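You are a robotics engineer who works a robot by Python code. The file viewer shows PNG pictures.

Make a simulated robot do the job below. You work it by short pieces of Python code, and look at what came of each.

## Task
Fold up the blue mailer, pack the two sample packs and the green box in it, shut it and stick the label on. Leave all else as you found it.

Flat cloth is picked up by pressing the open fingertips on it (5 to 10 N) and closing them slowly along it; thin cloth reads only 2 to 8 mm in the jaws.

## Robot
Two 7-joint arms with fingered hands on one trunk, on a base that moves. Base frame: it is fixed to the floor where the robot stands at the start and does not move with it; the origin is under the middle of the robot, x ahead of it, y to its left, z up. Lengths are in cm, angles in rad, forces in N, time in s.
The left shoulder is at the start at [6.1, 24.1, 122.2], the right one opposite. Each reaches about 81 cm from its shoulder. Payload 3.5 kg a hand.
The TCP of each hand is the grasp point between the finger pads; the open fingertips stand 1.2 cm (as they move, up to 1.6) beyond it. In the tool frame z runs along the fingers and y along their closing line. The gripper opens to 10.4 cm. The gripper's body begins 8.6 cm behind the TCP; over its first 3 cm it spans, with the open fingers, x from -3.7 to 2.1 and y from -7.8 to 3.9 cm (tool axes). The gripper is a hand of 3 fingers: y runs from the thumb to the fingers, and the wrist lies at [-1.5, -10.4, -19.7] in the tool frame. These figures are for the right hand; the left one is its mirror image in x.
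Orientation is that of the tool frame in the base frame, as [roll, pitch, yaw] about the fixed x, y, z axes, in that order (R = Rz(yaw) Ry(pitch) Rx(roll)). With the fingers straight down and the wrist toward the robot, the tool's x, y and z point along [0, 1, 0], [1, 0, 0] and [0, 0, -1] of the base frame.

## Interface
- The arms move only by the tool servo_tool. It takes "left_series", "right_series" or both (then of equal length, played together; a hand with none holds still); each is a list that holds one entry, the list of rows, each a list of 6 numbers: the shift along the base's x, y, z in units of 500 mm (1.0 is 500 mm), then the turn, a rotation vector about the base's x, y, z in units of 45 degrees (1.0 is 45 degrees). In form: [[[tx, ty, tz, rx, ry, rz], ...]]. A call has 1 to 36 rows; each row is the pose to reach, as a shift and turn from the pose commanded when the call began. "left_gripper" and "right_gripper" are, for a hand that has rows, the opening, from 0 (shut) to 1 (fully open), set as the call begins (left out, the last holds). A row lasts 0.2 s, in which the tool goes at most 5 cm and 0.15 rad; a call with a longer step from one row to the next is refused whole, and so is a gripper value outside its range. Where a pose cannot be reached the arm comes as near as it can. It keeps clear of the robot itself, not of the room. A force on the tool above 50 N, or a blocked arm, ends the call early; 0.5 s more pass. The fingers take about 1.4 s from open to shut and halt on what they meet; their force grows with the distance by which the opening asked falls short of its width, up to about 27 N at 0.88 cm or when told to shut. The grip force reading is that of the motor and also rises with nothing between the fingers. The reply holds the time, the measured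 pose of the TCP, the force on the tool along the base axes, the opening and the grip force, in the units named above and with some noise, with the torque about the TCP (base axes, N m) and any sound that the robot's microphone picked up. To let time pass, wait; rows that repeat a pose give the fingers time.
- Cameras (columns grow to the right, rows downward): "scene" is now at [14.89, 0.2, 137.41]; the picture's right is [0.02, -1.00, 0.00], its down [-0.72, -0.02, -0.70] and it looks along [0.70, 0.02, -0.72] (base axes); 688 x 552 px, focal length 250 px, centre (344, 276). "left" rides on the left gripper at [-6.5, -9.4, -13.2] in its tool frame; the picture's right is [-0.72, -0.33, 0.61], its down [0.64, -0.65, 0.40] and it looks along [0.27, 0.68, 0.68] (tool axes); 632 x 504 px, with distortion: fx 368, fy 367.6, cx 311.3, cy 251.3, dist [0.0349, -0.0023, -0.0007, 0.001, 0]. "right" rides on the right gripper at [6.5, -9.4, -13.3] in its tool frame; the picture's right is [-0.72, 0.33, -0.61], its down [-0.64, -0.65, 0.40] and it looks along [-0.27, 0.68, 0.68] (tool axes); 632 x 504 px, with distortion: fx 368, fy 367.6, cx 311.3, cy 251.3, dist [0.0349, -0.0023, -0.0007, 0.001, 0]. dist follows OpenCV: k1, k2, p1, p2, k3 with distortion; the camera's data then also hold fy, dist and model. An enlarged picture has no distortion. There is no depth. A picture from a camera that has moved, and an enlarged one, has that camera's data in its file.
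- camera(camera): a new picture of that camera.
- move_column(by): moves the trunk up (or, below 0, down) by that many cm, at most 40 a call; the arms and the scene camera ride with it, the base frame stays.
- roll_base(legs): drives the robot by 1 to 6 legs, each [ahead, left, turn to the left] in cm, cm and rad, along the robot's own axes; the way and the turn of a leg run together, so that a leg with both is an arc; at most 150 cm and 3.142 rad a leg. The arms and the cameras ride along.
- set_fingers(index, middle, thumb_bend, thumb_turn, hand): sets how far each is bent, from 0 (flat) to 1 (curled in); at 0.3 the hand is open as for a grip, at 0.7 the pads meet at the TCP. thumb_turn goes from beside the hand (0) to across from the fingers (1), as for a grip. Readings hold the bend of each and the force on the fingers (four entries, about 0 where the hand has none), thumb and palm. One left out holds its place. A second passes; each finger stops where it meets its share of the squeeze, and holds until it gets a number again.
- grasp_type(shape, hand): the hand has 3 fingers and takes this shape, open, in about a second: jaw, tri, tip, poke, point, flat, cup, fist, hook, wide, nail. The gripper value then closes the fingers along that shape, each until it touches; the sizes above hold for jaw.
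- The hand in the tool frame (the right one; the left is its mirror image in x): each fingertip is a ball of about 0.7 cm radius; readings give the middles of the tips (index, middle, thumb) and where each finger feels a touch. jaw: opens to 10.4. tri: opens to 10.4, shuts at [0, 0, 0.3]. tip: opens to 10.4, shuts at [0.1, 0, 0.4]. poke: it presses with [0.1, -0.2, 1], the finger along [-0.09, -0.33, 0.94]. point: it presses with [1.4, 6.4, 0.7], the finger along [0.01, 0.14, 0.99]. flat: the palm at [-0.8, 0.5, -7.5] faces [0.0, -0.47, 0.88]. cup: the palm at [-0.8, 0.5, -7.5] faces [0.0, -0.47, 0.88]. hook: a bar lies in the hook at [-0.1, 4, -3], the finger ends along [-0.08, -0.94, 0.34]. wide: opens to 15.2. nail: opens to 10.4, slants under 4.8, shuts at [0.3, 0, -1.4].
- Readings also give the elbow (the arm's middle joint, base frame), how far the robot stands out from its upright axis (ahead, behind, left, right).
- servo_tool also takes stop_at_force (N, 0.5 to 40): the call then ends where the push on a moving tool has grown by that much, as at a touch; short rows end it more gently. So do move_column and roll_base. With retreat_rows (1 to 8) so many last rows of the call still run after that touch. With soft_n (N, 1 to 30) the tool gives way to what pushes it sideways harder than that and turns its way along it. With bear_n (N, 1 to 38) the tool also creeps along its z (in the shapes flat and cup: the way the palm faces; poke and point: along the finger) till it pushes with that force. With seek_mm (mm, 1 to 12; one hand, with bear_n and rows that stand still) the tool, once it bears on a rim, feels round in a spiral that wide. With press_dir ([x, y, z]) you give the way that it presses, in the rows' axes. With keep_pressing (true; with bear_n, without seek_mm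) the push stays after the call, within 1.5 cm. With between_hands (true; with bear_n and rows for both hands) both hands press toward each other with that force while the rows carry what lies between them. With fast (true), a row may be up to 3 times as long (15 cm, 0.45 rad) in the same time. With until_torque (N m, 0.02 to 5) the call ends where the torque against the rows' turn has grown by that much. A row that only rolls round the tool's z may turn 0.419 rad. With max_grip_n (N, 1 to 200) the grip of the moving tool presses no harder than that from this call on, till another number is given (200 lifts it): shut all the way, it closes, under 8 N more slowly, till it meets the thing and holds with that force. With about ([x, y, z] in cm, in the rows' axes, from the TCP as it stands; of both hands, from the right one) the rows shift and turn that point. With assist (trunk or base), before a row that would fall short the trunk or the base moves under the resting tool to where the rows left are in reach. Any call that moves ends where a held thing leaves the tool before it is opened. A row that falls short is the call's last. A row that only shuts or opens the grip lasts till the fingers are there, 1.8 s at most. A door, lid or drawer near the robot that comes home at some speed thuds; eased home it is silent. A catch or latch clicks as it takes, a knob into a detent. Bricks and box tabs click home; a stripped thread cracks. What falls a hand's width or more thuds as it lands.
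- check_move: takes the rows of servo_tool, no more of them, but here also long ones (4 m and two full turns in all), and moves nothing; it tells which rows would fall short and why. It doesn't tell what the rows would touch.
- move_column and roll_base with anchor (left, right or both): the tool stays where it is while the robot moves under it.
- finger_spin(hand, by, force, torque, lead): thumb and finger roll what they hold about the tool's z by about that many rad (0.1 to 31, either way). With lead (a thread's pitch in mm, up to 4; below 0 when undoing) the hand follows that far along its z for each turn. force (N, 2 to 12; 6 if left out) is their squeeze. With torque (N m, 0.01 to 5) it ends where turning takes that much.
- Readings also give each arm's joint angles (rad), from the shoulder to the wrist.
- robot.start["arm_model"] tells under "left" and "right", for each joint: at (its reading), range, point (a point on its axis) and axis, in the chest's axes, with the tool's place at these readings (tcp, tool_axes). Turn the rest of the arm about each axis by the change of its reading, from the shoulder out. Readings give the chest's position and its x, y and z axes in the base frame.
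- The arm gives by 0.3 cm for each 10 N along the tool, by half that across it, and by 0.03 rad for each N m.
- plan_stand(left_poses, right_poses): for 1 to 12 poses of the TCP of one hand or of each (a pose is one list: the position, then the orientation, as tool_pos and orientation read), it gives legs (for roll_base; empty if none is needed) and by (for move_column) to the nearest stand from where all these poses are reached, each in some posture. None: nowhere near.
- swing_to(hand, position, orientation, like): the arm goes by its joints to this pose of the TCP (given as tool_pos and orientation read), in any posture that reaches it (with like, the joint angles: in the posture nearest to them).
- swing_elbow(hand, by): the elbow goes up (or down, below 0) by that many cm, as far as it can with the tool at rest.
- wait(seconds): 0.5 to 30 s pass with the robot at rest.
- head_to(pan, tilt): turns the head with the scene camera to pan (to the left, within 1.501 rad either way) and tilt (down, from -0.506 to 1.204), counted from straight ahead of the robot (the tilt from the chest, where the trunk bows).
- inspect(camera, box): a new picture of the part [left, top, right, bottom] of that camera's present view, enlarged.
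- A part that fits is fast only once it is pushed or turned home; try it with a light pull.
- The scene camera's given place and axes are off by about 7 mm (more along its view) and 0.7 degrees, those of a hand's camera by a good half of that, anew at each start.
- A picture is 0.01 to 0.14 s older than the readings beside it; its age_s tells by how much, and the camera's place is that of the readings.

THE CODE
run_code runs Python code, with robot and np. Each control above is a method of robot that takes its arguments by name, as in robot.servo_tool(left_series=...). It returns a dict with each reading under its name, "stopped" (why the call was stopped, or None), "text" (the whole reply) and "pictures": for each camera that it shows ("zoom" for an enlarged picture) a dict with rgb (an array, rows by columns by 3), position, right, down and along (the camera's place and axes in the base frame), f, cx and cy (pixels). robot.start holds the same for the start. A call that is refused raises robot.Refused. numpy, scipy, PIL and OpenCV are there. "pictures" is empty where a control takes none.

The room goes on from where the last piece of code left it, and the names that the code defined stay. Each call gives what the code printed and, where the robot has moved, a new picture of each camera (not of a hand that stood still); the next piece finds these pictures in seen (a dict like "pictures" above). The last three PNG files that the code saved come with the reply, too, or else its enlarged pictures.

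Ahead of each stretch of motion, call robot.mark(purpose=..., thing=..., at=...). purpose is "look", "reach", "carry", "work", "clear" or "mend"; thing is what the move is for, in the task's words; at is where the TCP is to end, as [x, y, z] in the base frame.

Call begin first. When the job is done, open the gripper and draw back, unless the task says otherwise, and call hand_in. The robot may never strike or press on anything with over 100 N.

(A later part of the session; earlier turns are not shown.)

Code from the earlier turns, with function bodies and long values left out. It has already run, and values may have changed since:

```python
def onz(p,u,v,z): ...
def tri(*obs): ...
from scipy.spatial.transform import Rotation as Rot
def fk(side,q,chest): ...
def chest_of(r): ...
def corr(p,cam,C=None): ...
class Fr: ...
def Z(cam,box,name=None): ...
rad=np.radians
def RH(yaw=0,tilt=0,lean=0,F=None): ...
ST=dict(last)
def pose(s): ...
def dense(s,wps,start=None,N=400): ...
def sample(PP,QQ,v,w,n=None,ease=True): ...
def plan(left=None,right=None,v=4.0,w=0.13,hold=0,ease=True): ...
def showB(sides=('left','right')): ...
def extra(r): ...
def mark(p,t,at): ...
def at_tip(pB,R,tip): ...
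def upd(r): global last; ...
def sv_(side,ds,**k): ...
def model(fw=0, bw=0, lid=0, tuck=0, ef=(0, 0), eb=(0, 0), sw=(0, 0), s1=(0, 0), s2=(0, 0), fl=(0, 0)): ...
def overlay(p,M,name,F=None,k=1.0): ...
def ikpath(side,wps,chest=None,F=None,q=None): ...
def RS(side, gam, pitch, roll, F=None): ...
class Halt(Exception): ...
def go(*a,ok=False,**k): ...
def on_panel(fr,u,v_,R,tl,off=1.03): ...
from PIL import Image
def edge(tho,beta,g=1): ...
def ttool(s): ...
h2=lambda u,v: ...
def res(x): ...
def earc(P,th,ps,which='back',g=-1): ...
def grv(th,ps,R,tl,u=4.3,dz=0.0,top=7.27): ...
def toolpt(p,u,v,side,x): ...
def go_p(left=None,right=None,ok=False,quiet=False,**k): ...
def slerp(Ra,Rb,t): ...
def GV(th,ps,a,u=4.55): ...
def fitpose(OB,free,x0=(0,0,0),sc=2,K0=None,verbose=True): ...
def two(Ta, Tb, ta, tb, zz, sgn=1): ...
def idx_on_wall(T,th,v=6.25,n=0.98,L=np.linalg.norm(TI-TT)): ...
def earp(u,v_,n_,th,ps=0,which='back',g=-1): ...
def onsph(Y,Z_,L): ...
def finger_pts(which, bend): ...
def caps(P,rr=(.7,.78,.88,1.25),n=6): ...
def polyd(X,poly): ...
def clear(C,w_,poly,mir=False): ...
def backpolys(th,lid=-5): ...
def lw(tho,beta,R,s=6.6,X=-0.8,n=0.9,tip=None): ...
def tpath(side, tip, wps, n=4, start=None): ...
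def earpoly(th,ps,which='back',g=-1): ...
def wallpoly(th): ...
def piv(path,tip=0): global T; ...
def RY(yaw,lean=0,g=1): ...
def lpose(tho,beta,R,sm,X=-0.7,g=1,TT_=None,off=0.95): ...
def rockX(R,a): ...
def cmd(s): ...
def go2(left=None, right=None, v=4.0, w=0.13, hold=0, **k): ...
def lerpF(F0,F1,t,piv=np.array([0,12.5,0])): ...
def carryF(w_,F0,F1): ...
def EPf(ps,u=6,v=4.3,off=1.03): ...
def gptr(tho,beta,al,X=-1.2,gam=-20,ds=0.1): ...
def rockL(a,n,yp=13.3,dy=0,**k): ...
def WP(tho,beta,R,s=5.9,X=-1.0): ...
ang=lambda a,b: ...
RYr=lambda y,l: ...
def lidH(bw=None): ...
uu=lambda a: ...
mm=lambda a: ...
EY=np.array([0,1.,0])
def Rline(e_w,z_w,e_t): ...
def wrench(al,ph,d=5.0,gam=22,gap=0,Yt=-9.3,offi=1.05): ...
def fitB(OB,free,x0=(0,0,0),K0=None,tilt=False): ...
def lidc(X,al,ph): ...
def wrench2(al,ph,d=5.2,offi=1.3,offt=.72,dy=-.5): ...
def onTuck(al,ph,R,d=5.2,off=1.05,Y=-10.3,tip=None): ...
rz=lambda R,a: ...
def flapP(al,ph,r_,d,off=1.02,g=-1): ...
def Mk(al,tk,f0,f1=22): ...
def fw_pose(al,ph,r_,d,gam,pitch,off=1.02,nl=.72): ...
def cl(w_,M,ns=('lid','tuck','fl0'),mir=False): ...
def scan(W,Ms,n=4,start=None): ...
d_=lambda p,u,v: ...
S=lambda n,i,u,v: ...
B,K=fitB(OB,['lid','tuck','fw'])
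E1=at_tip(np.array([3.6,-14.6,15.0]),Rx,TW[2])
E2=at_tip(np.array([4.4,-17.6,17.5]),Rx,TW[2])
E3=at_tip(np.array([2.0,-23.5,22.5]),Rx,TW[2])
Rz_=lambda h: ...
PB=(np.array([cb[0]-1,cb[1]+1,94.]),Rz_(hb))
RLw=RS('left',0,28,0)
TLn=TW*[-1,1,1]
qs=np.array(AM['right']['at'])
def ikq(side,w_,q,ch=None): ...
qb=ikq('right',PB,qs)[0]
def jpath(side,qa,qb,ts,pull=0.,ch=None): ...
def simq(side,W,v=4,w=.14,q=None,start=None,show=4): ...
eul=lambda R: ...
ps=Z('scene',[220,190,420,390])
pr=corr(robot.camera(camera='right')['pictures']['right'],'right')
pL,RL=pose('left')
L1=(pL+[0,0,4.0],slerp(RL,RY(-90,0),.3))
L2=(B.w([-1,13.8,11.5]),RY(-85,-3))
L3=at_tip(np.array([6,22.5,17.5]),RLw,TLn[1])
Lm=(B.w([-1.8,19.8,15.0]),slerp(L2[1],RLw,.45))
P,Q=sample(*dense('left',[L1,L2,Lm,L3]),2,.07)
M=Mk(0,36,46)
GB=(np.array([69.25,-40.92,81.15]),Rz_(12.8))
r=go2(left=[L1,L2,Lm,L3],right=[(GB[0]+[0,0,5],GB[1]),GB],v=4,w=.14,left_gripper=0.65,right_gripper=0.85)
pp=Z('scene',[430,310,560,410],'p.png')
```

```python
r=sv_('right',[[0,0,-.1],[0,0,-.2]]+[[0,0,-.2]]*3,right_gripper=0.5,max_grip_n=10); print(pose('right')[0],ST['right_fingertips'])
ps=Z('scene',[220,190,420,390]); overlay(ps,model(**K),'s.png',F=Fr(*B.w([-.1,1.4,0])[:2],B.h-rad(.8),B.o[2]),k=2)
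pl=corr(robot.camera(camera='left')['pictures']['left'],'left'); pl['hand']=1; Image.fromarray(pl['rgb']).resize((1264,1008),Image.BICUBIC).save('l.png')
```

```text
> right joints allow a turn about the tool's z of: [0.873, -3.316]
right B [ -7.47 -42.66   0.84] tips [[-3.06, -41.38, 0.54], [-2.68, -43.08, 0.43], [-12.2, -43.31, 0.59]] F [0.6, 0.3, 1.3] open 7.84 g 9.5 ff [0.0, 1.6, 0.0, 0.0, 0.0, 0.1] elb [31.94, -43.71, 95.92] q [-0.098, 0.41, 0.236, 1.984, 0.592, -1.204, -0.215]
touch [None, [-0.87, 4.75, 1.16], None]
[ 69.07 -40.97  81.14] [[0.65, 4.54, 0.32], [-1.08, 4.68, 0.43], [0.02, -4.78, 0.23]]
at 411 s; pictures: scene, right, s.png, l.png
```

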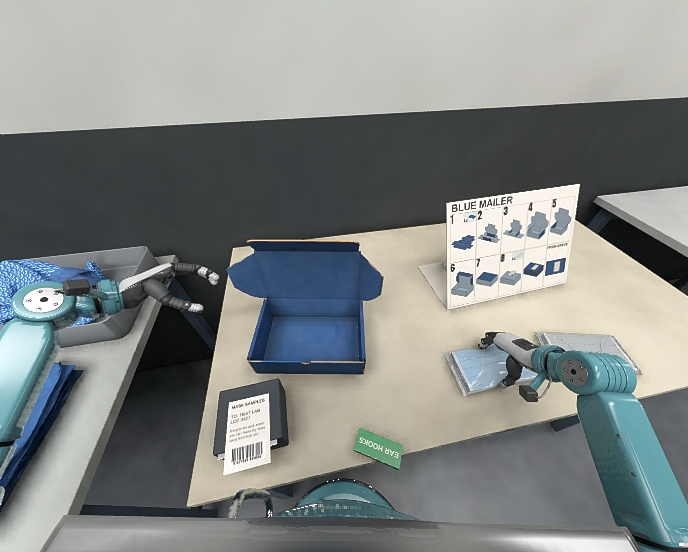

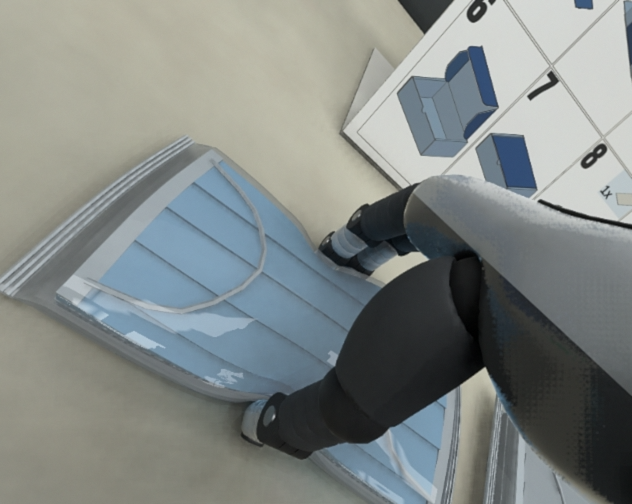

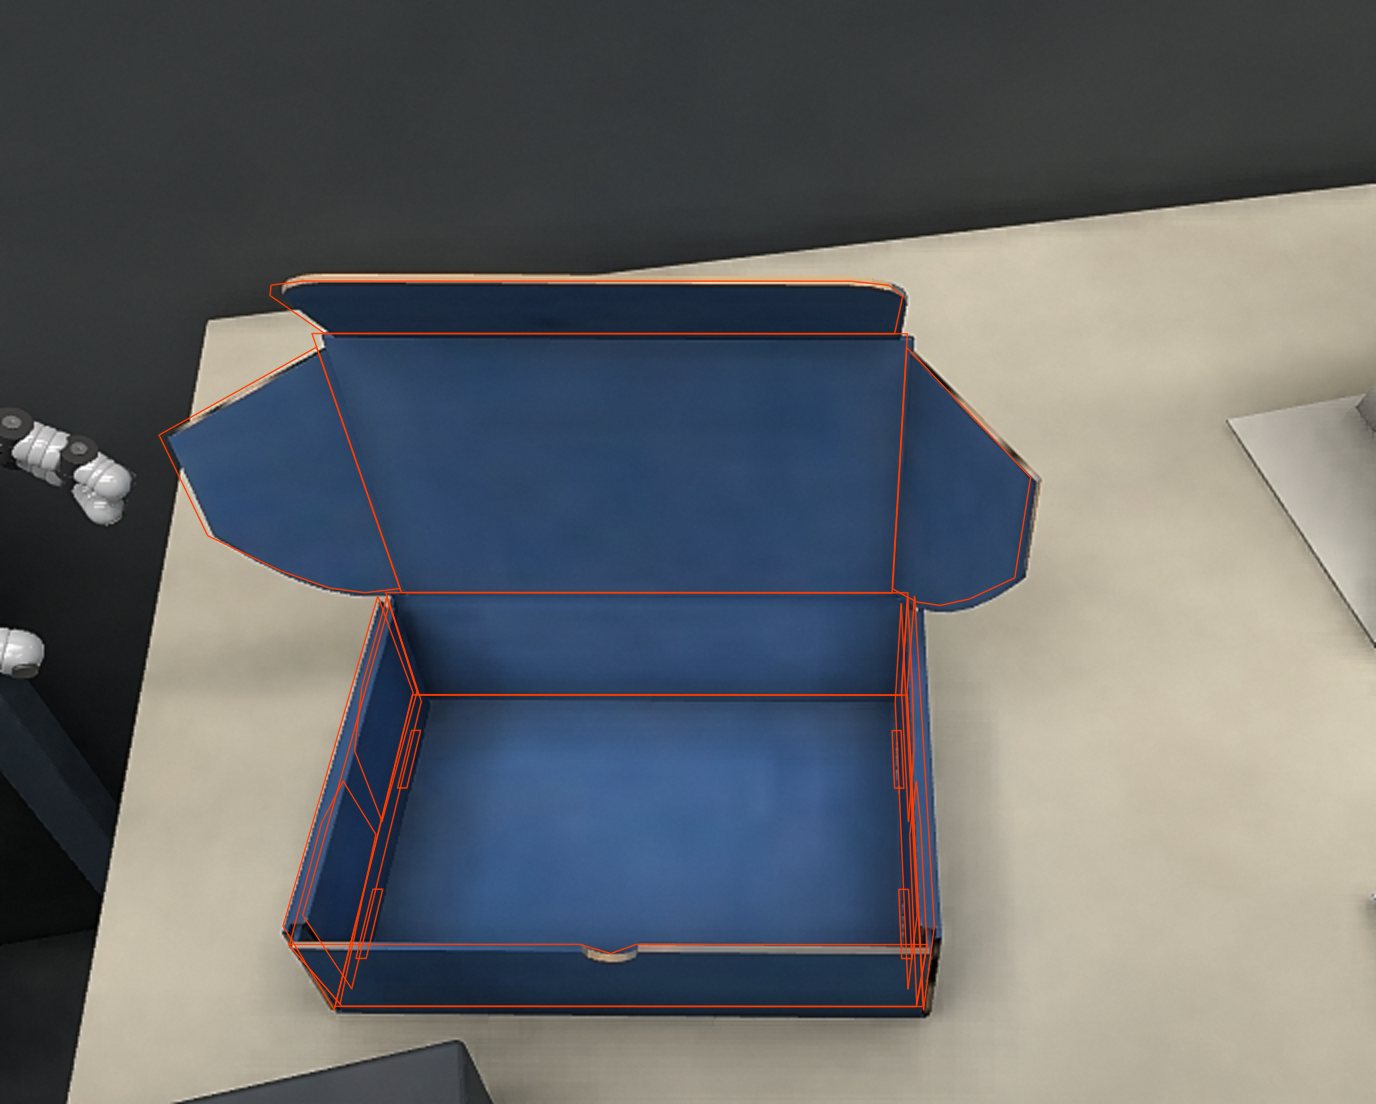

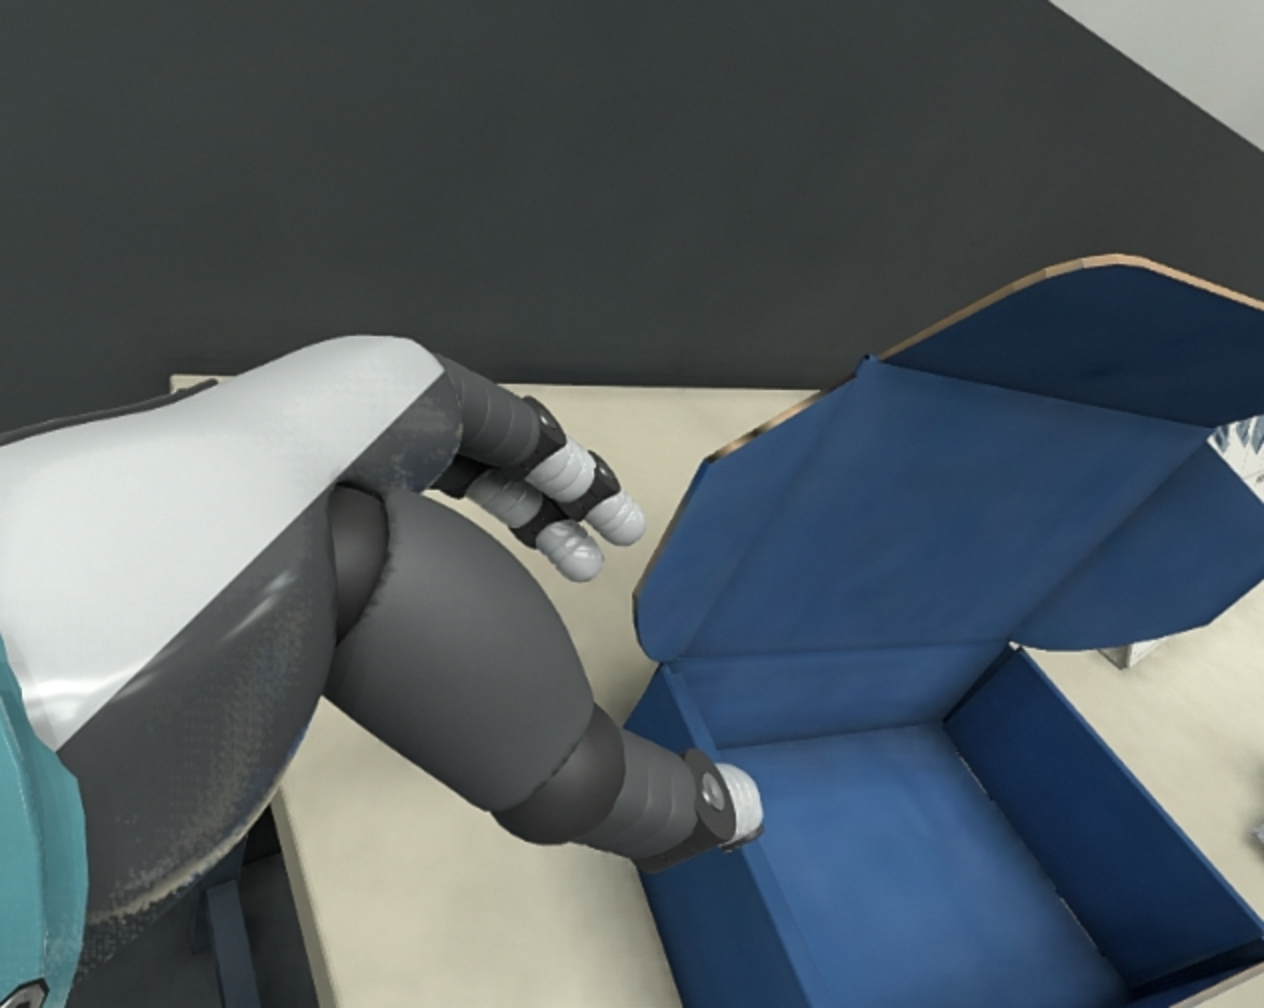

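```python
S=lambda n,i,u,v:(ps,n,i,*h2(u,v)); SL=lambda n,i,u,v:(pl,n,i,*h2(u,v))
OB=[S('front',5,290,946),S('front',1,930,948),S('lid',1,912,338),S('lid',2,324,336),S('pt',(-8.35,12.7,-.2),335,1013),S('pt',(-8.35,-12.7,-.2),928,1016),S('tuck',4,315,284),S('tuck',3,862,285),S('fl0',5,1036,483),S('fl1',5,170,438),S('back',2,392,597),
    SL('lid',2,868,360),SL('fl1',5,712,462),SL('lid',1,1213,428),SL('back',1,1012,645),SL('pt',(8.1,-11.85,0),944,722)]
B,K=fitB(OB,['lid','tuck','fw','fl0','fl1'],x0=(0,1.3,-.8))
mark('carry','blue sample pack',pose('right')[0]+[0,0,13])
r=go(right=[(pose('right')[0]+[0,0,5],None),(pose('right')[0]+[-1.5,2,13],None)],v=1.8,ok=True)
pp=Z('scene',[430,270,620,420],'p.png')
```

```text
shift [-0.21  1.14 -1.26] tilt 0.0 {'lid': 2.8, 'tuck': 36.7, 'fw': 84.0, 'fl0': 47.4, 'fl1': 22.6} res [1.4, 1.3, 2.2, 2.7, 1.9, 1.2, 1.7, 1.3, 0.5, 2.5, 2.4, 2.7, 2.9, 3.1, 0.2, 2.2]
  > right joints allow a turn about the tool's z of: [1.396, -3.665]
right B [ -7.53 -41.88  13.79] tips [[-3.48, -40.64, 13.48], [-3.29, -42.3, 13.3], [-12.01, -42.57, 13.54]] F [0.3, 0.0, -1.3] open 6.94 g 0.5 ff [0.0, 0.0, 0.1, 0.0, 0.1, 0.0] elb [35.55, -46.53, 97.02] q [0.035, 0.508, 0.302, 2.33, 0.681, -1.641, 0.019]
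at 413 s; pictures: scene, right, p.png
```

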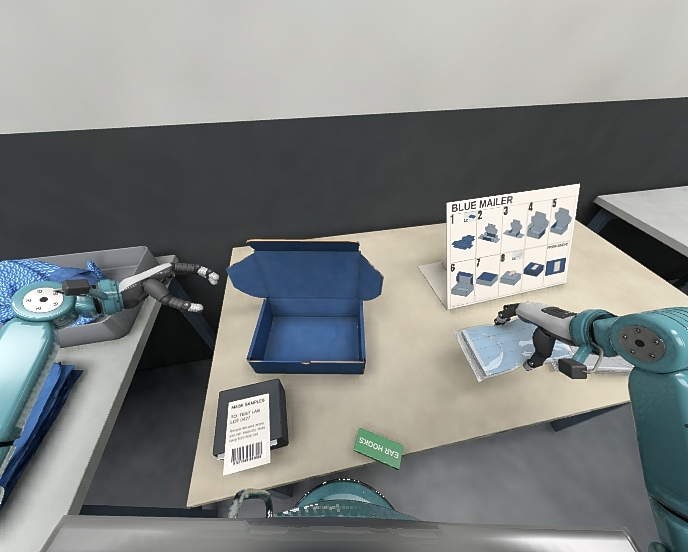

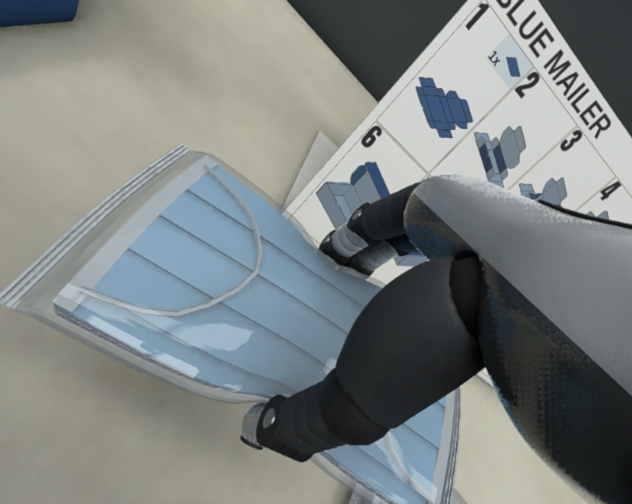

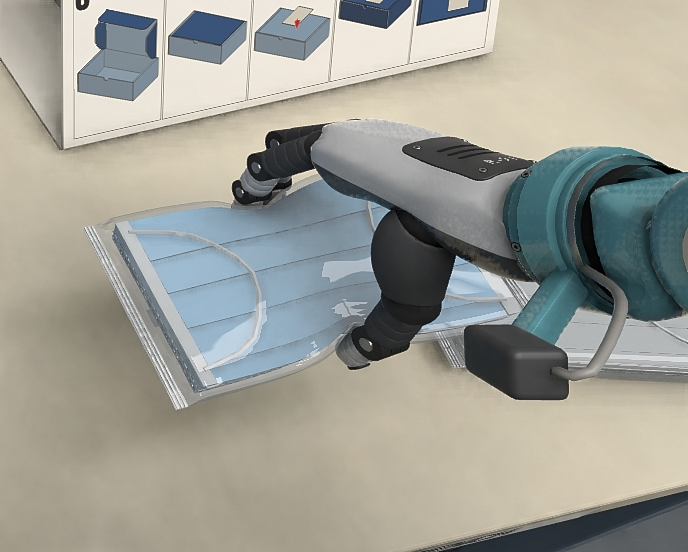

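```python
Wc=[(B.w([-6,-24,14]),RH(5)),(B.w([-4,-7,13.3]),RH(0)),(B.w([-1.0,0.1,11.8]),RH(0)),(B.w([-.1,.15,8.0]),RH(0)),(B.w([-.1,.15,2.2]),RH(0))]
simq('right',Wc,v=3,show=5)
mark('carry','blue sample pack into the mailer',B.w([-.1,.15,1.1]))
r=go(right=Wc[:3],v=3.2)
ps=Z('scene',[220,210,420,400],'s.png')
pl=Z('left',[300,150,632,504],'l.png')
```

```text
0 [ -7. -40.  14.] e 0.0 [ 0.05  0.49  0.25  2.35  0.63 -1.65  0.06] elb [ 36. -46.  97.] d 28
5 [ -6. -26.  14.] e 0.0 [ 0.26  0.25 -0.3   2.4   0.13 -1.84  0.33] elb [ 41. -37.  95.] d 26
10 [ -5. -11.  14.] e 0.0 [ 0.41 -0.07 -0.7   2.11 -0.27 -1.87  0.55] elb [ 45. -27.  95.] d 34
15 [-0.  0. 10.] e 0.0 [ 0.53 -0.31 -0.79  1.57 -0.37 -1.62  0.75] elb [ 47. -19.  99.] d 45
18 [-0.  0.  2.] e 0.0 [ 0.48 -0.27 -0.82  1.4  -0.38 -1.41  0.84] elb [ 46. -21.  97.] d 48
max step 0.14
  > right joints allow a turn about the tool's z of: [0.524, -2.618]
right B [-1.   -0.02 11.92] tips [[3.2, 0.58, 11.58], [3.12, -1.09, 11.4], [-5.53, -0.0, 11.7]] F [0.8, -0.9, 0.3] open 6.94 g 0.5 ff [0.0, 0.0, 0.1, 0.0, 0.1, 0.0] elb [54.73, -24.31, 102.61] q [0.859, -0.099, -1.114, 1.635, 0.061, -1.766, 1.119]
at 418 s; pictures: scene, right, s.png, l.png
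```

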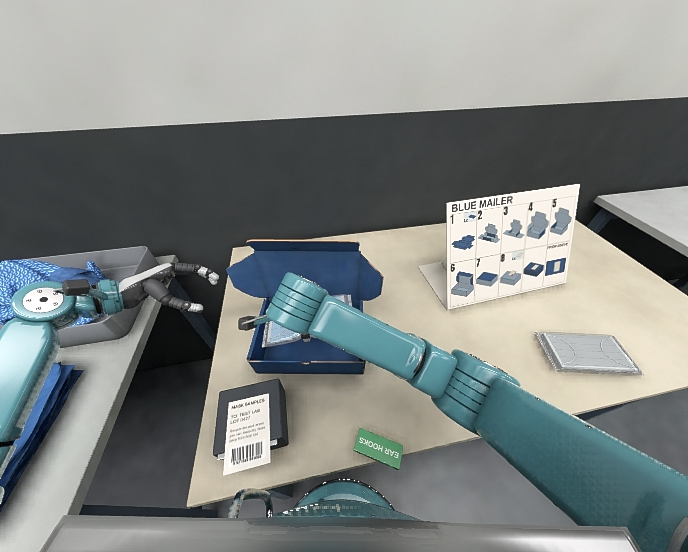

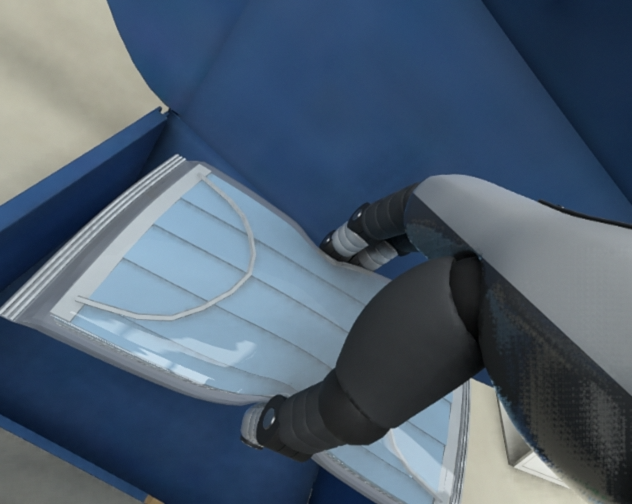

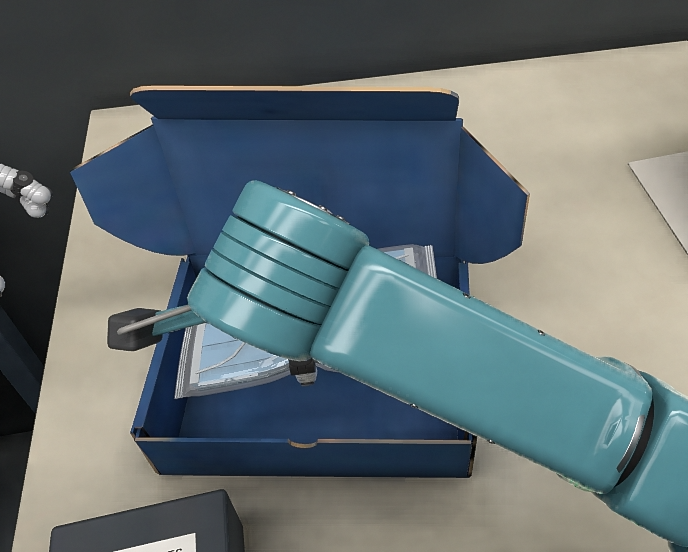

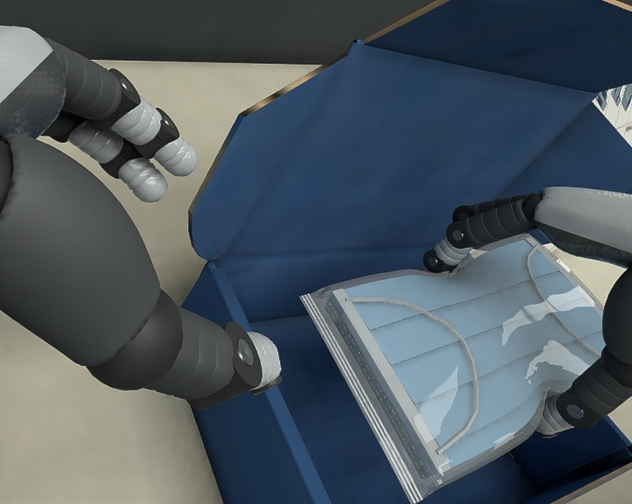

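```python
pr=corr(seen['right'],'right')
for nm,a,b in(('L near',(ps,175,398),(pr,0,314)),('L far',(pl,300,297),(pr,180,155)),('R far',(ps,432,246),(pr,468,379))):
    t=tri(a,b); print(nm,B.b(t[0]).round(1),t[1])
```

```text
L near [-6.5  9.6  9.3] [0.02, 0.02]
L far [ 4.   9.7 10.1] [0.11, 0.11]
R far [ 2.7 -9.6 14.3] [1.04, 1.04]
at 418 s; pictures: none, as the robot has not moved
```

```python
r=go(right=[(B.w([0,.1,8.0]),RH(0)),(B.w([0,.1,1.7]),RH(0))],v=2.2,ok=True)
r=sv_('right',[[0,0,-.3],[0,0,-.55],[0,0,-.65],[0,0,-.65]],bear_n=10,press_dir=[0,0,-1],keep_pressing=True)
ps=Z('scene',[220,210,420,400],'s.png')
pl=Z('left',[300,150,632,504],'l.png')
```

```text
> right joints allow a turn about the tool's z of: [0.873, -2.094]
right B [-0.2   0.3   1.62] tips [[4.0, 0.85, 1.29], [3.9, -0.81, 1.1], [-4.73, 0.37, 1.4]] F [-0.5, 0.4, -1.2] open 6.93 g 0.1 ff [0.1, 0.0, 0.0, 0.0, 0.1, 0.0] elb [56.73, -25.58, 103.99] q [0.974, -0.038, -1.47, 1.386, 0.222, -1.449, 1.438]
  > right joints allow a turn about the tool's z of: [0.698, -1.222]
right B [0.02 0.38 1.05] tips [[4.12, 0.98, 0.76], [3.95, -0.71, 0.77], [-4.49, 0.36, 0.69]] F [1.0, -1.5, 9.8] open 6.85 g 0.7 ff [0.3, 7.3, 0.1, 0.0, 2.7, 0.0] elb [56.42, -25.59, 103.8] q [0.963, -0.044, -1.471, 1.365, 0.202, -1.428, 1.44]
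touch [[0.87, 4.42, 1.12], [-0.91, 3.91, 1.08], [0.27, -5.06, 1.11]]
at 421 s; pictures: scene, right, s.png, l.png
```

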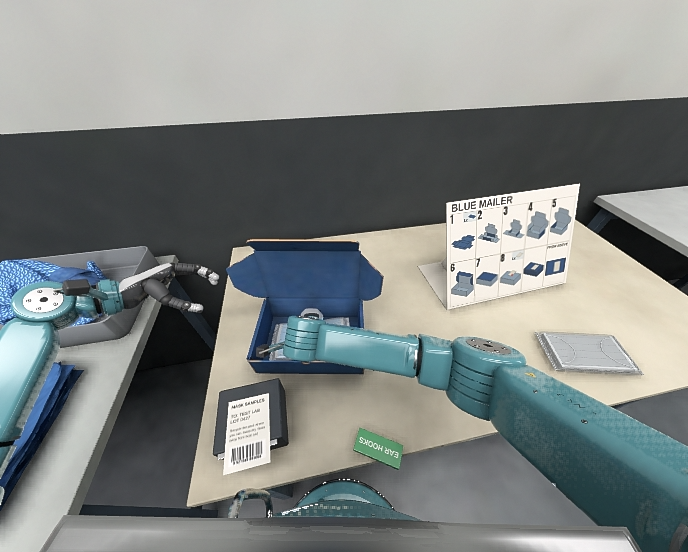

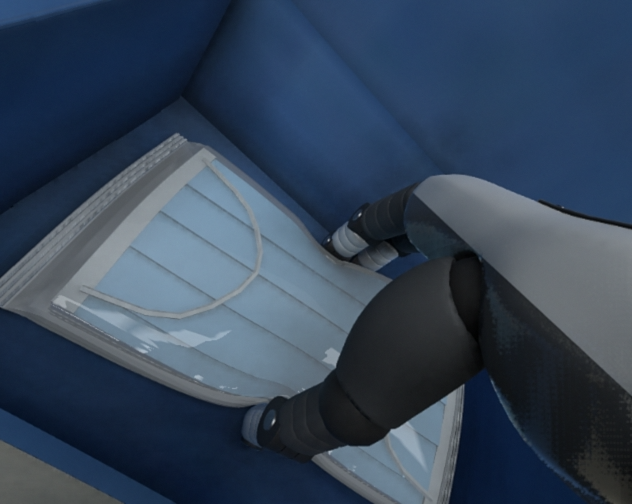

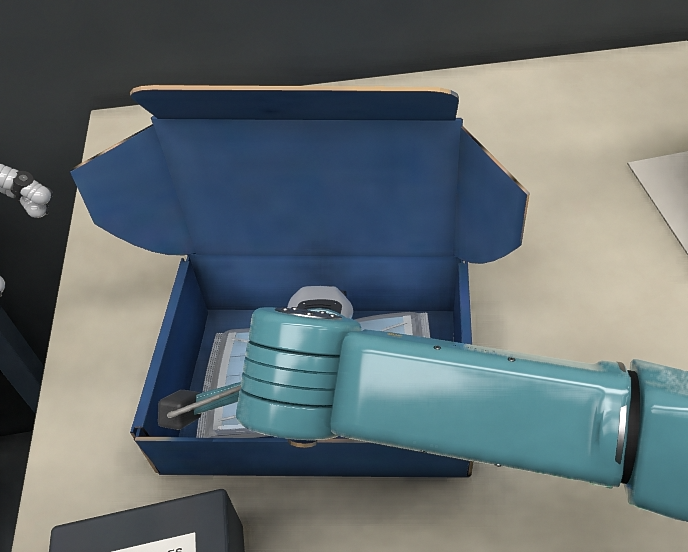

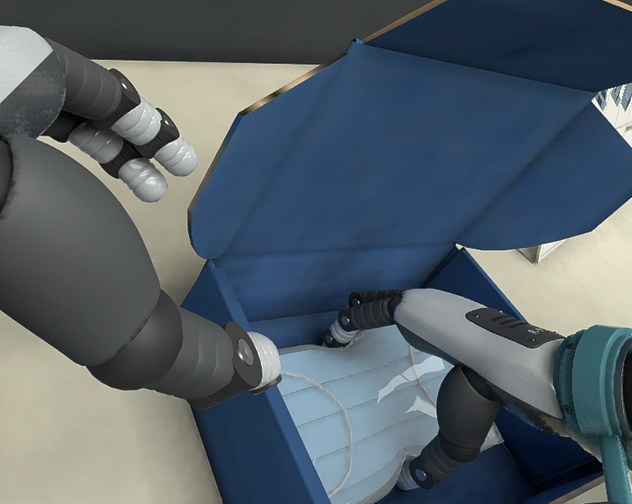

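```python
def flapF(al,ph,g):
    e=np.cos(rad(ph))*g*EY+np.sin(rad(ph))*mm(al); n=np.sin(rad(ph))*g*EY-np.cos(rad(ph))*mm(al)
    return lidH()+g*11.65*EY,e,uu(al),n
def LF(al,ph,gam,off=1.03,d=5.2,r_=8.4): return on_panel(flapF(al,ph,1),d,r_,RS('left',gam,28,0),TLn[:2],off)
A0=at_tip(np.array([9.3,20.0,15.8]),RS('left',0,28,0),TLn[1])
WL=[A0,LF(0,22,0,2.0),LF(1,26,2),LF(4,40,6),LF(6,55,11),LF(6,70,16),LF(4,85,20),LF(3,101,23)]
for w_,ph in zip(WL,(22,22,26,40,55,70,85,101)): print(B.b(w_[0]+TLn@w_[1].T).round(1).tolist(),cl(w_,Mk(3,36,47,ph),('fl1',),True))
ikpath('left',WL[::2]+WL[-1:])
mark('reach','left side flap of the lid',WL[1][0])
r=go(left=WL[:2],v=2.5)
mark('work','crease the left side flap of the lid',WL[-1][0])
r=go(left=WL[2:],v=1.3,w=.1,ok=True); print(ST['left_touch'],ttool('left').round(2)); showB(['right'])
K.update(lid=6,fl=[47,100])
ps=Z('scene',[220,210,420,400]); overlay(ps,model(**K),'s.png',k=2)
```

```text
[[9.3, 19.2, 17.4], [9.3, 20.0, 15.8], [1.2, 19.6, 16.9]] {'fl1': [3.2, 3.5, 3.8, 7.5]}
[[8.5, 16.9, 17.0], [8.6, 17.7, 15.4], [0.5, 17.2, 16.5]] {'fl1': [1.6, 1.9, 4.2, 5.7]}
[[7.1, 16.5, 17.0], [7.2, 17.2, 15.4], [-0.9, 16.5, 16.5]] {'fl1': [0.5, 0.8, 5.3, 5.5]}
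[[5.5, 16.0, 16.8], [5.5, 16.8, 15.2], [-2.5, 15.5, 16.3]] {'fl1': [0.1, 0.5, 5.5, 5.8]}
[[4.2, 15.3, 16.6], [4.1, 16.0, 15.0], [-3.8, 14.1, 16.1]] {'fl1': [-0.1, 0.4, 5.7, 6.2]}
[[3.3, 14.3, 16.5], [3.1, 15.0, 14.9], [-4.5, 12.4, 16.0]] {'fl1': [0.0, 0.6, 5.6, 6.6]}
[[3.0, 13.1, 16.6], [2.8, 13.8, 15.0], [-4.7, 10.7, 16.1]] {'fl1': [0.2, 0.9, 5.4, 7.0]}
[[2.8, 11.7, 16.7], [2.6, 12.4, 15.1], [-4.7, 8.8, 16.2]] {'fl1': [0.2, 1.0, 5.5, 7.4]}
tcp [ 5.1 19.8 17. ] err 0.0 0 q [ 0.32  0.65  0.08  1.56  1.61 -1.11  0.21] elb [-33.  34.  20.] wr [-5. 38. 25.] d 45
tcp [ 3.  16.9 16.6] err 0.0 0 q [ 0.19  0.62  0.09  1.74  1.52 -1.02  0.33] elb [-36.  34.  19.] wr [-8. 35. 24.] d 42
tcp [-0.  15.1 16.2] err 0.0 0 q [-0.01  0.53  0.17  2.01  1.27 -0.92  0.55] elb [-41.  32.  17.] wr [-14.  31.  24.] d 36
tcp [-1.1 12.2 16.2] err 0.0 0 q [-0.1   0.34  0.17  2.19  0.92 -0.93  0.76] elb [-43.  27.  15.] wr [-17.  26.  24.] d 32
tcp [-1.2 10.6 16.3] err 0.0 0 q [-0.11  0.25  0.14  2.25  0.77 -0.94  0.82] elb [-44.  24.  14.] wr [-18.  23.  24.] d 30
  > left joints allow a turn about the tool's z of: [1.396, -2.618]
left B [ 4.37 17.3  16.66] tips [[8.43, 16.66, 17.01], [8.42, 17.57, 15.55], [0.18, 16.97, 16.48]] F [-0.8, 0.9, -0.3] open 6.64 g 0.2 ff [0.0, 0.0, 0.0, 0.0, 0.0, 0.0] elb [37.48, 35.2, 99.81] q [0.271, 0.632, 0.054, 1.651, 1.564, -1.052, 0.269]
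  > left joints allow a turn about the tool's z of: [0.349, -2.094]
left B [-1.25 10.96 16.27] tips [[2.6, 12.0, 16.69], [2.36, 12.8, 15.13], [-4.97, 9.0, 16.12]] F [0.6, 2.1, 0.2] open 6.64 g 0.0 ff [2.2, 0.1, 0.1, 0.1, 0.0, 0.0] elb [27.11, 27.34, 95.37] q [-0.127, 0.358, 0.094, 2.251, 0.754, -0.862, 0.923]
[[-1.0, 4.33, 1.02], None, None] [[-0.65  3.95  0.31]
 [ 1.12  4.05  0.31]
 [-0.01 -4.19  0.35]]
right B [0.01 0.38 1.06] tips [[4.11, 0.98, 0.77], [3.94, -0.71, 0.78], [-4.5, 0.36, 0.7]] F [0.4, -2.3, 10.4] open 6.86 g 0.8 ff [0.2, 7.3, 0.0, 0.0, 2.9, 0.0] elb [56.42, -25.59, 103.8] q [0.963, -0.044, -1.471, 1.365, 0.202, -1.429, 1.44]
at 425 s; pictures: scene, left, s.png
```

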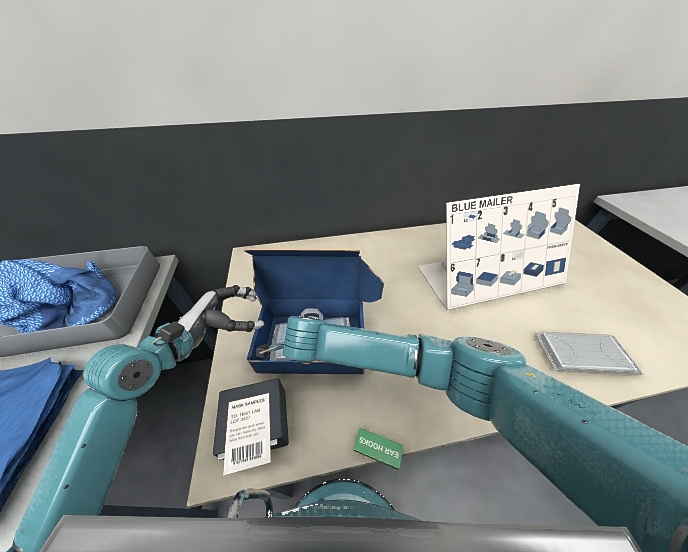

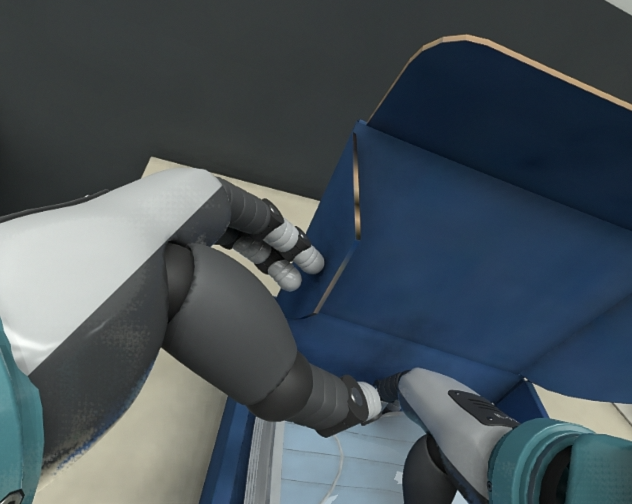

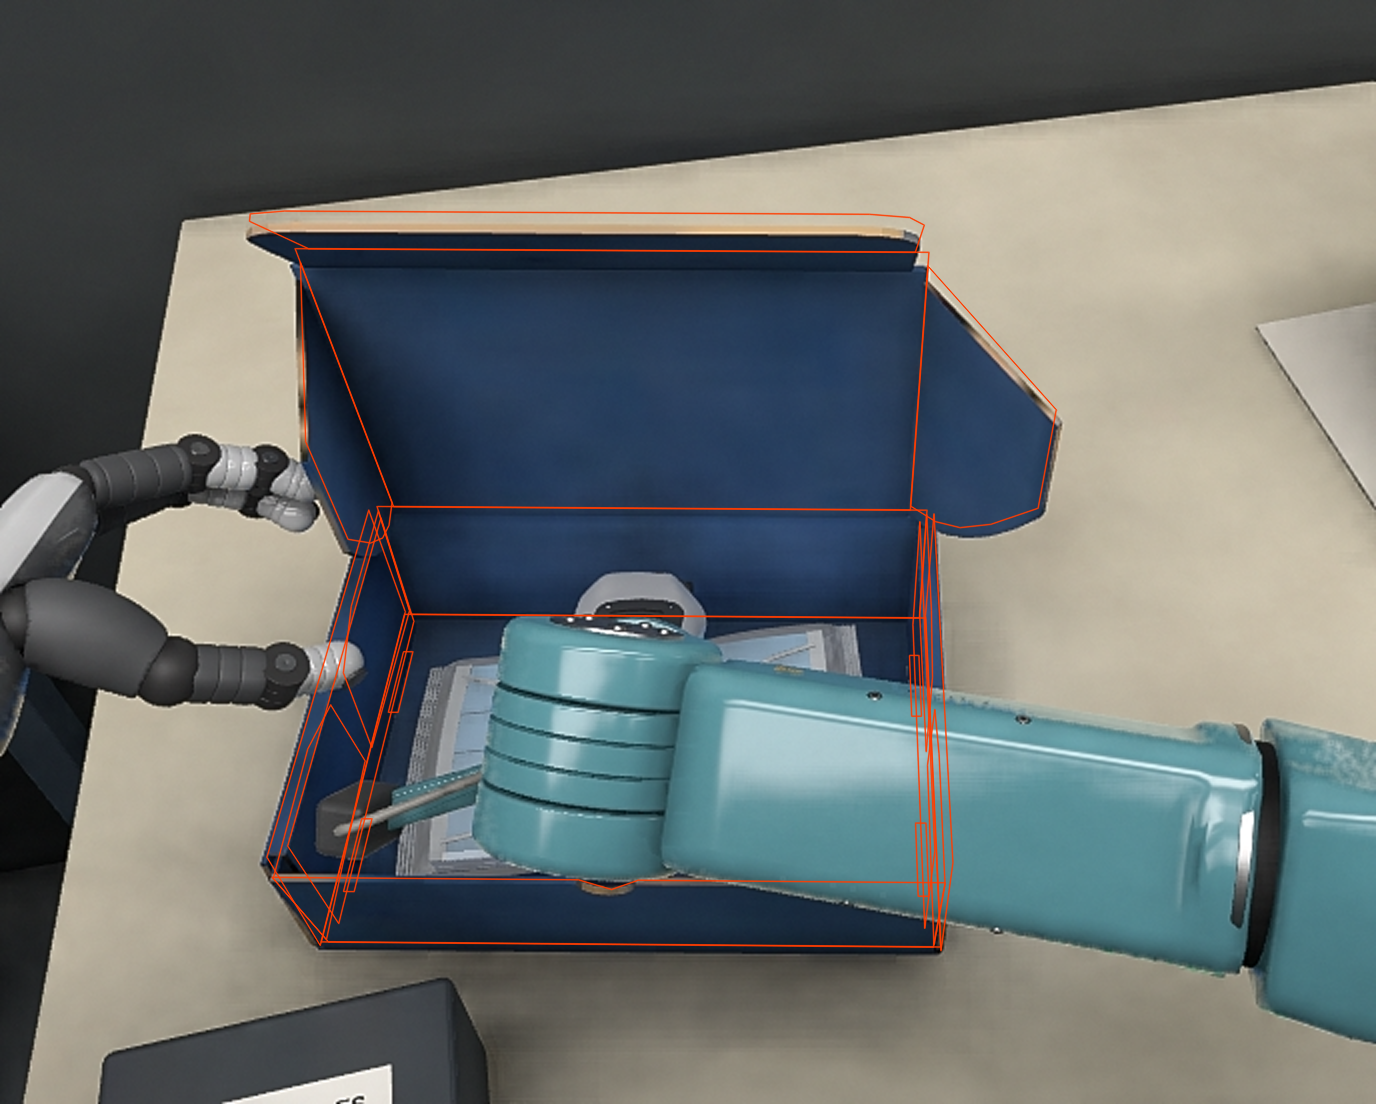

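```python
TC=np.array([[.62,3.15,.42],[-1.12,3.15,.42],[0,-3.2,.3]])
def rotY(R,a): return B.R@Rot.from_euler('y',-rad(a)).as_matrix()@B.R.T@R
def CG(side,al,ph,off=1.02,r_=10.5,d=4.8,gam=-22,pitch=18):
    g=1 if side=='left' else -1
    return at_tip(flapP(al,ph,r_,d,off,g),rotY(RS(side,gam,pitch,0),al),TC[2])
for side in('left','right'):
    T=TC*[-1,1,1] if side=='left' else TC
    for a,ph in((0,47),(0,99),(55,99)):
        w_=CG(side,a,ph); X=B.b(w_[0]+T@w_[1].T); print(side,a,ph,X.round(1).tolist(),'nl',((X-lidH())@mm(a)).round(2))
LW=CG('left',0,47,off=3.2)
A1=LF(3,75,17); A2=LF(1,48,8,off=1.6)
A3=at_tip(np.array([1.0,19.5,17.3]),RS('left',-8,24,0),TLn[2])
WL=[A1,A2,A3,LW]
P,Q=sample(*dense('left',[A3,LW],start=A2),1,.05); M=Mk(0,36,47,47)
print('clear',min(min(min(v) for v in cl((p,R),M,('lid','tuck','fl1'),True).values()) for p,R in zip(P,Q.as_matrix())))
ikpath('left',WL+[CG('left',0,99),CG('left',28,99),CG('left',55,99)])
gz=Z('scene',[340,415,420,480],'g.png')
pp=Z('scene',[520,310,660,400],'p.png')
```

```text
left 0 47 [[11.5, 13.0, 18.8], [11.7, 13.5, 17.2], [5.7, 15.7, 18.3]] nl [-2.96 -3.16  2.81]
left 0 99 [[9.4, 9.2, 18.8], [9.6, 9.7, 17.2], [3.6, 11.9, 18.3]] nl [-0.87 -1.07  4.9 ]
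left 55 99 [[-0.0, 9.2, 14.8], [1.4, 9.7, 14.1], [-2.9, 11.9, 9.8]] nl [-0.87 -1.07  4.9 ]
right 0 47 [[11.5, -13.0, 18.8], [11.7, -13.5, 17.2], [5.7, -15.7, 18.3]] nl [-2.96 -3.16  2.81]
right 0 99 [[9.4, -9.2, 18.8], [9.6, -9.7, 17.2], [3.6, -11.9, 18.3]] nl [-0.87 -1.07  4.9 ]
right 55 99 [[-0.0, -9.2, 14.8], [1.4, -9.7, 14.1], [-2.9, -11.9, 9.8]] nl [-0.87 -1.07  4.9 ]
clear 0.9
tcp [-0.6 13.3 16.3] err 0.0 0 q [-0.08  0.49  0.14  2.14  1.04 -0.85  0.76] elb [-43.  31.  16.] wr [-16.  28.  24.] d 33
tcp [ 1.6 16.1 16.5] err 0.0 0 q [ 0.08  0.56  0.16  1.9   1.37 -0.97  0.47] elb [-38.  33.  18.] wr [-11.  33.  24.] d 38
tcp [ 4.9 19.2 17.4] err 0.0 0 q [ 0.43  0.56  0.12  1.4   1.65 -1.32  0.09] elb [-30.  32.  20.] wr [-3. 39. 24.] d 48
tcp [10.3 16.3 18.4] err 0.0 0 q [ 0.94  0.43 -0.03  0.65  1.63 -1.59 -0.24] elb [-18.  29.  27.] wr [ 8. 38. 23.] d 57
tcp [ 6.7 11.  18.4] err 0.0 0 q [ 0.67  0.39  0.01  1.15  1.63 -1.49  0.01] elb [-23.  27.  21.] wr [ 4. 33. 23.] d 52
tcp [ 1.9 11.  16.3] err 0.0 0 q [ 0.4   0.32  0.18  1.41  1.71 -1.44 -0.45] elb [-30.  26.  17.] wr [-2. 33. 19.] d 48
tcp [-1.2 11.  12.4] err 0.0 0 q [ 0.28  0.22  0.29  1.38  1.81 -1.52 -1.06] elb [-33.  24.  15.] wr [-6. 33. 13.] d 48
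at 425 s; pictures: g.png, p.png
```

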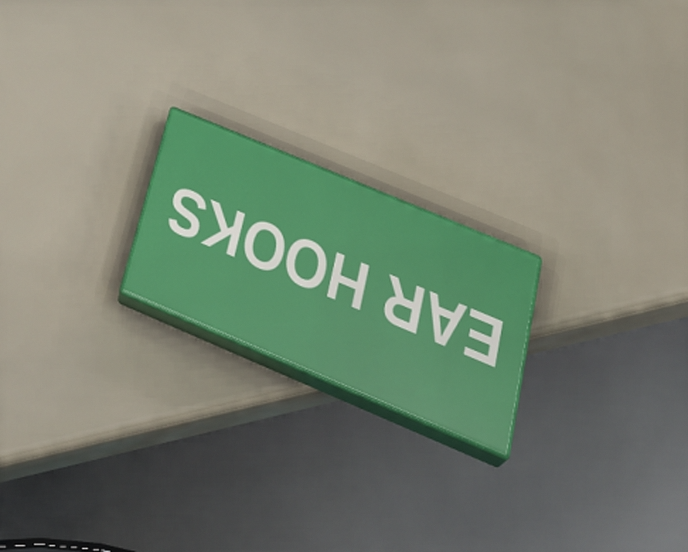

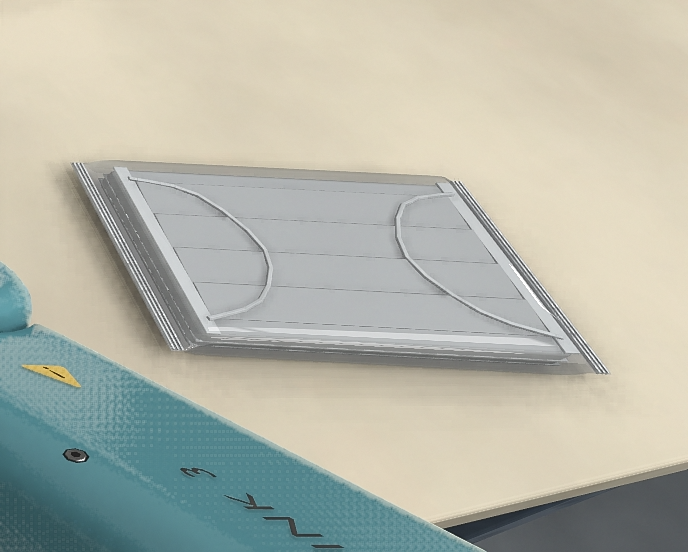

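```python
cs=np.array([onz(pp,u,v,81.0) for u,v in((72,163),(461,181),(609,374),(170,350))]); print(cs.round(1),np.linalg.norm(cs-np.roll(cs,1,0),axis=1).round(1))
cg=cs.mean(0); ax=(cs[0]+cs[3]-cs[1]-cs[2]); hg=np.degrees(np.arctan2(ax[1],ax[0]))-90; print(cg,hg)
A3=at_tip(np.array([1.5,20.3,17.8]),RS('left',-8,22,0),TLn[2])
mark('clear','left side flap of the lid',A3[0])
r=go(left=[A1,A2,A3],v=2.5)
PGp=(np.array([cg[0]-.5,cg[1]+1,88.5]),Rz_(hg))
Wg=[(B.w([0,.3,5.5]),RH(0)),(B.w([-1.5,0,11.5]),RH(0)),(B.w([-5,-10,13.5]),RH(0)),(B.w([-7,-30,13.5]),RH(0)),(np.array([71.5,-56,92.5]),Rz_(hg)),PGp]
simq('right',Wg,show=5); print(robot.check_move(**plan(None,Wg,v=4.2))['text'])
```

```text
[[ 79.1 -55.1  81. ]
 [ 79.3 -75.3  81. ]
 [ 69.  -75.2  81. ]
 [ 68.8 -55.   81. ]] [10.3 20.2 10.4 20.2]
[ 74.06 -65.17  81.  ] 0.507395054437751
  > left joints allow a turn about the tool's z of: [0.873, -2.269]
left B [ 5.52 19.86 18.01] tips [[9.44, 18.65, 18.48], [9.55, 19.41, 16.86], [1.33, 20.13, 17.88]] F [-0.9, 0.2, 0.6] open 6.78 g 0.1 ff [0.0, 0.1, 0.1, 0.0, 0.0, 0.0] elb [41.44, 36.05, 102.23] q [0.464, 0.665, -0.007, 1.33, 1.819, -1.246, 0.047]
0 [0. 0. 3.] e 0.0 [ 0.99 -0.04 -1.45  1.41  0.23 -1.48  1.42] elb [ 57. -26. 104.] d 48
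5 [-5. -9. 13.] e 0.0 [ 1.04  0.28 -1.32  2.07  0.37 -1.85  1.41] elb [ 58. -35. 106.] d 35
10 [ -7. -28.  14.] e 0.0 [ 0.93  1.01 -1.18  2.43  0.51 -1.51  1.3 ] elb [ 49. -54. 112.] d 26
15 [ -6. -48.  13.] e 0.0 [ 0.86  1.6  -1.16  2.21  0.78 -0.79  0.98] elb [ 37. -61. 123.] d 31
20 [ -3. -66.   9.] e 0.0 [ 0.81  1.57 -1.18  1.51  1.63 -0.45 -0.05] elb [ 38. -61. 122.] d 46
21 [ -3. -67.   8.] e 0.0 [ 0.8   1.53 -1.18  1.41  1.74 -0.45 -0.19] elb [ 39. -61. 121.] d 48
max step 0.27
every row is in reach
right fingertips at the last pose, as now bent (base frame): [[77.5, -63.7, 87.6], [77.4, -65.4, 87.7], [68.9, -64.4, 87.8]]
at 427 s; pictures: scene, left
```

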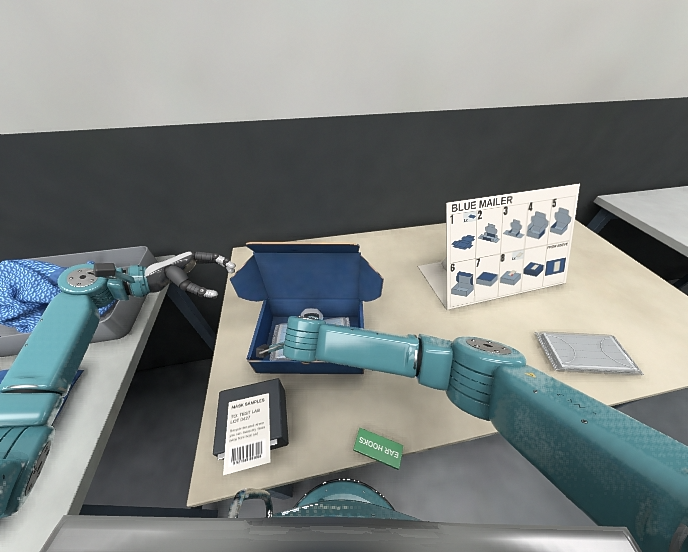

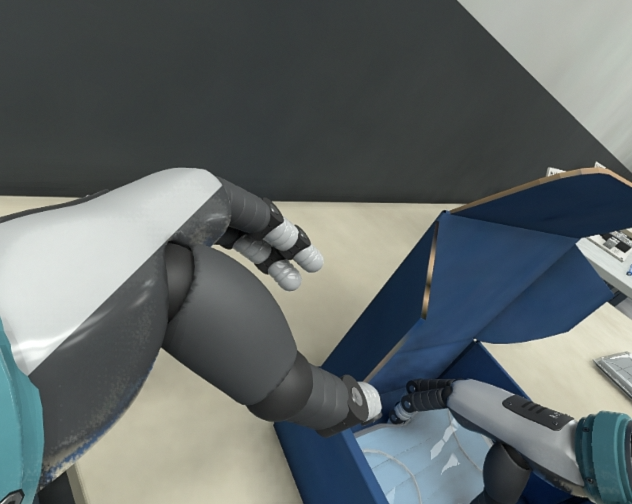

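```python
mark('clear','blue sample pack',B.w([-4,-5,13]))
p0,R0_=pose('right'); c0=cmd('right')[0]
L=[(p0+(p0-c0)+B.R@np.array(d),R0_) for d in([0,0,.15],[0,0,.25],[0,0,.4],[0,0,1.2],[0,0,3],[0,0,5.5],[-.3,0,8],[-1.3,-1,10.3],[-3,-3.5,11.7],[-4,-6,12])]
r=go_p(right=L,right_gripper=0.77)
qa=np.array(ST['right_joint angles']); qb=ikq('right',PGp,qs)[0]; print(qb.round(2))
for t in np.linspace(0,1,7):
    p,R,pts=fk('right',qa*(1-t)+qb*t,chest_of(ST)); print(round(t,2),B.b(p).round(0),'z',(B.R.T@R[:,2]).round(1),'y',(B.R.T@R[:,1]).round(1),'wr',B.b(pts[5]).round(0))
```

```text
> right joints allow a turn about the tool's z of: [1.571, -4.189]
right B [-4.03 -5.8  13.25] tips [[2.38, -5.23, 13.31], [2.51, -6.96, 13.32], [-10.63, -5.74, 13.48]] F [-0.4, -0.5, -0.2] open 11.78 g 0.0 ff [0.0, 0.1, 0.1, 0.0, 0.0, 0.0] elb [59.71, -32.31, 107.64] q [1.112, 0.176, -1.384, 1.944, 0.4, -1.815, 1.475]
[ 0.25  0.69  0.57  1.41  0.82 -1.34 -0.52]
0.0 [-4. -6. 13.] z [ 0.  0. -1.] y [ 1. -0.  0.] wr [-15.  -7.  33.]
0.17 [  0. -10.  13.] z [-0.1  0.1 -1. ] y [ 1.   0.  -0.1] wr [ -7. -13.  34.]
0.33 [  4. -18.  12.] z [-0.2  0.1 -1. ] y [ 1.   0.  -0.2] wr [ -2. -22.  33.]
0.5 [  6. -28.  10.] z [-0.2  0.2 -1. ] y [ 1.   0.  -0.2] wr [  0. -34.  31.]
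0.67 [  6. -41.   8.] z [-0.2  0.2 -1. ] y [ 1.   0.  -0.2] wr [ -1. -46.  29.]
0.83 [  3. -54.   7.] z [-0.1  0.1 -1. ] y [ 1.  -0.  -0.1] wr [ -6. -58.  28.]
1.0 [ -3. -67.   8.] z [-0.  0. -1.] y [ 1. -0.  0.] wr [-14. -68.  28.]
at 429 s; pictures: scene, right
```

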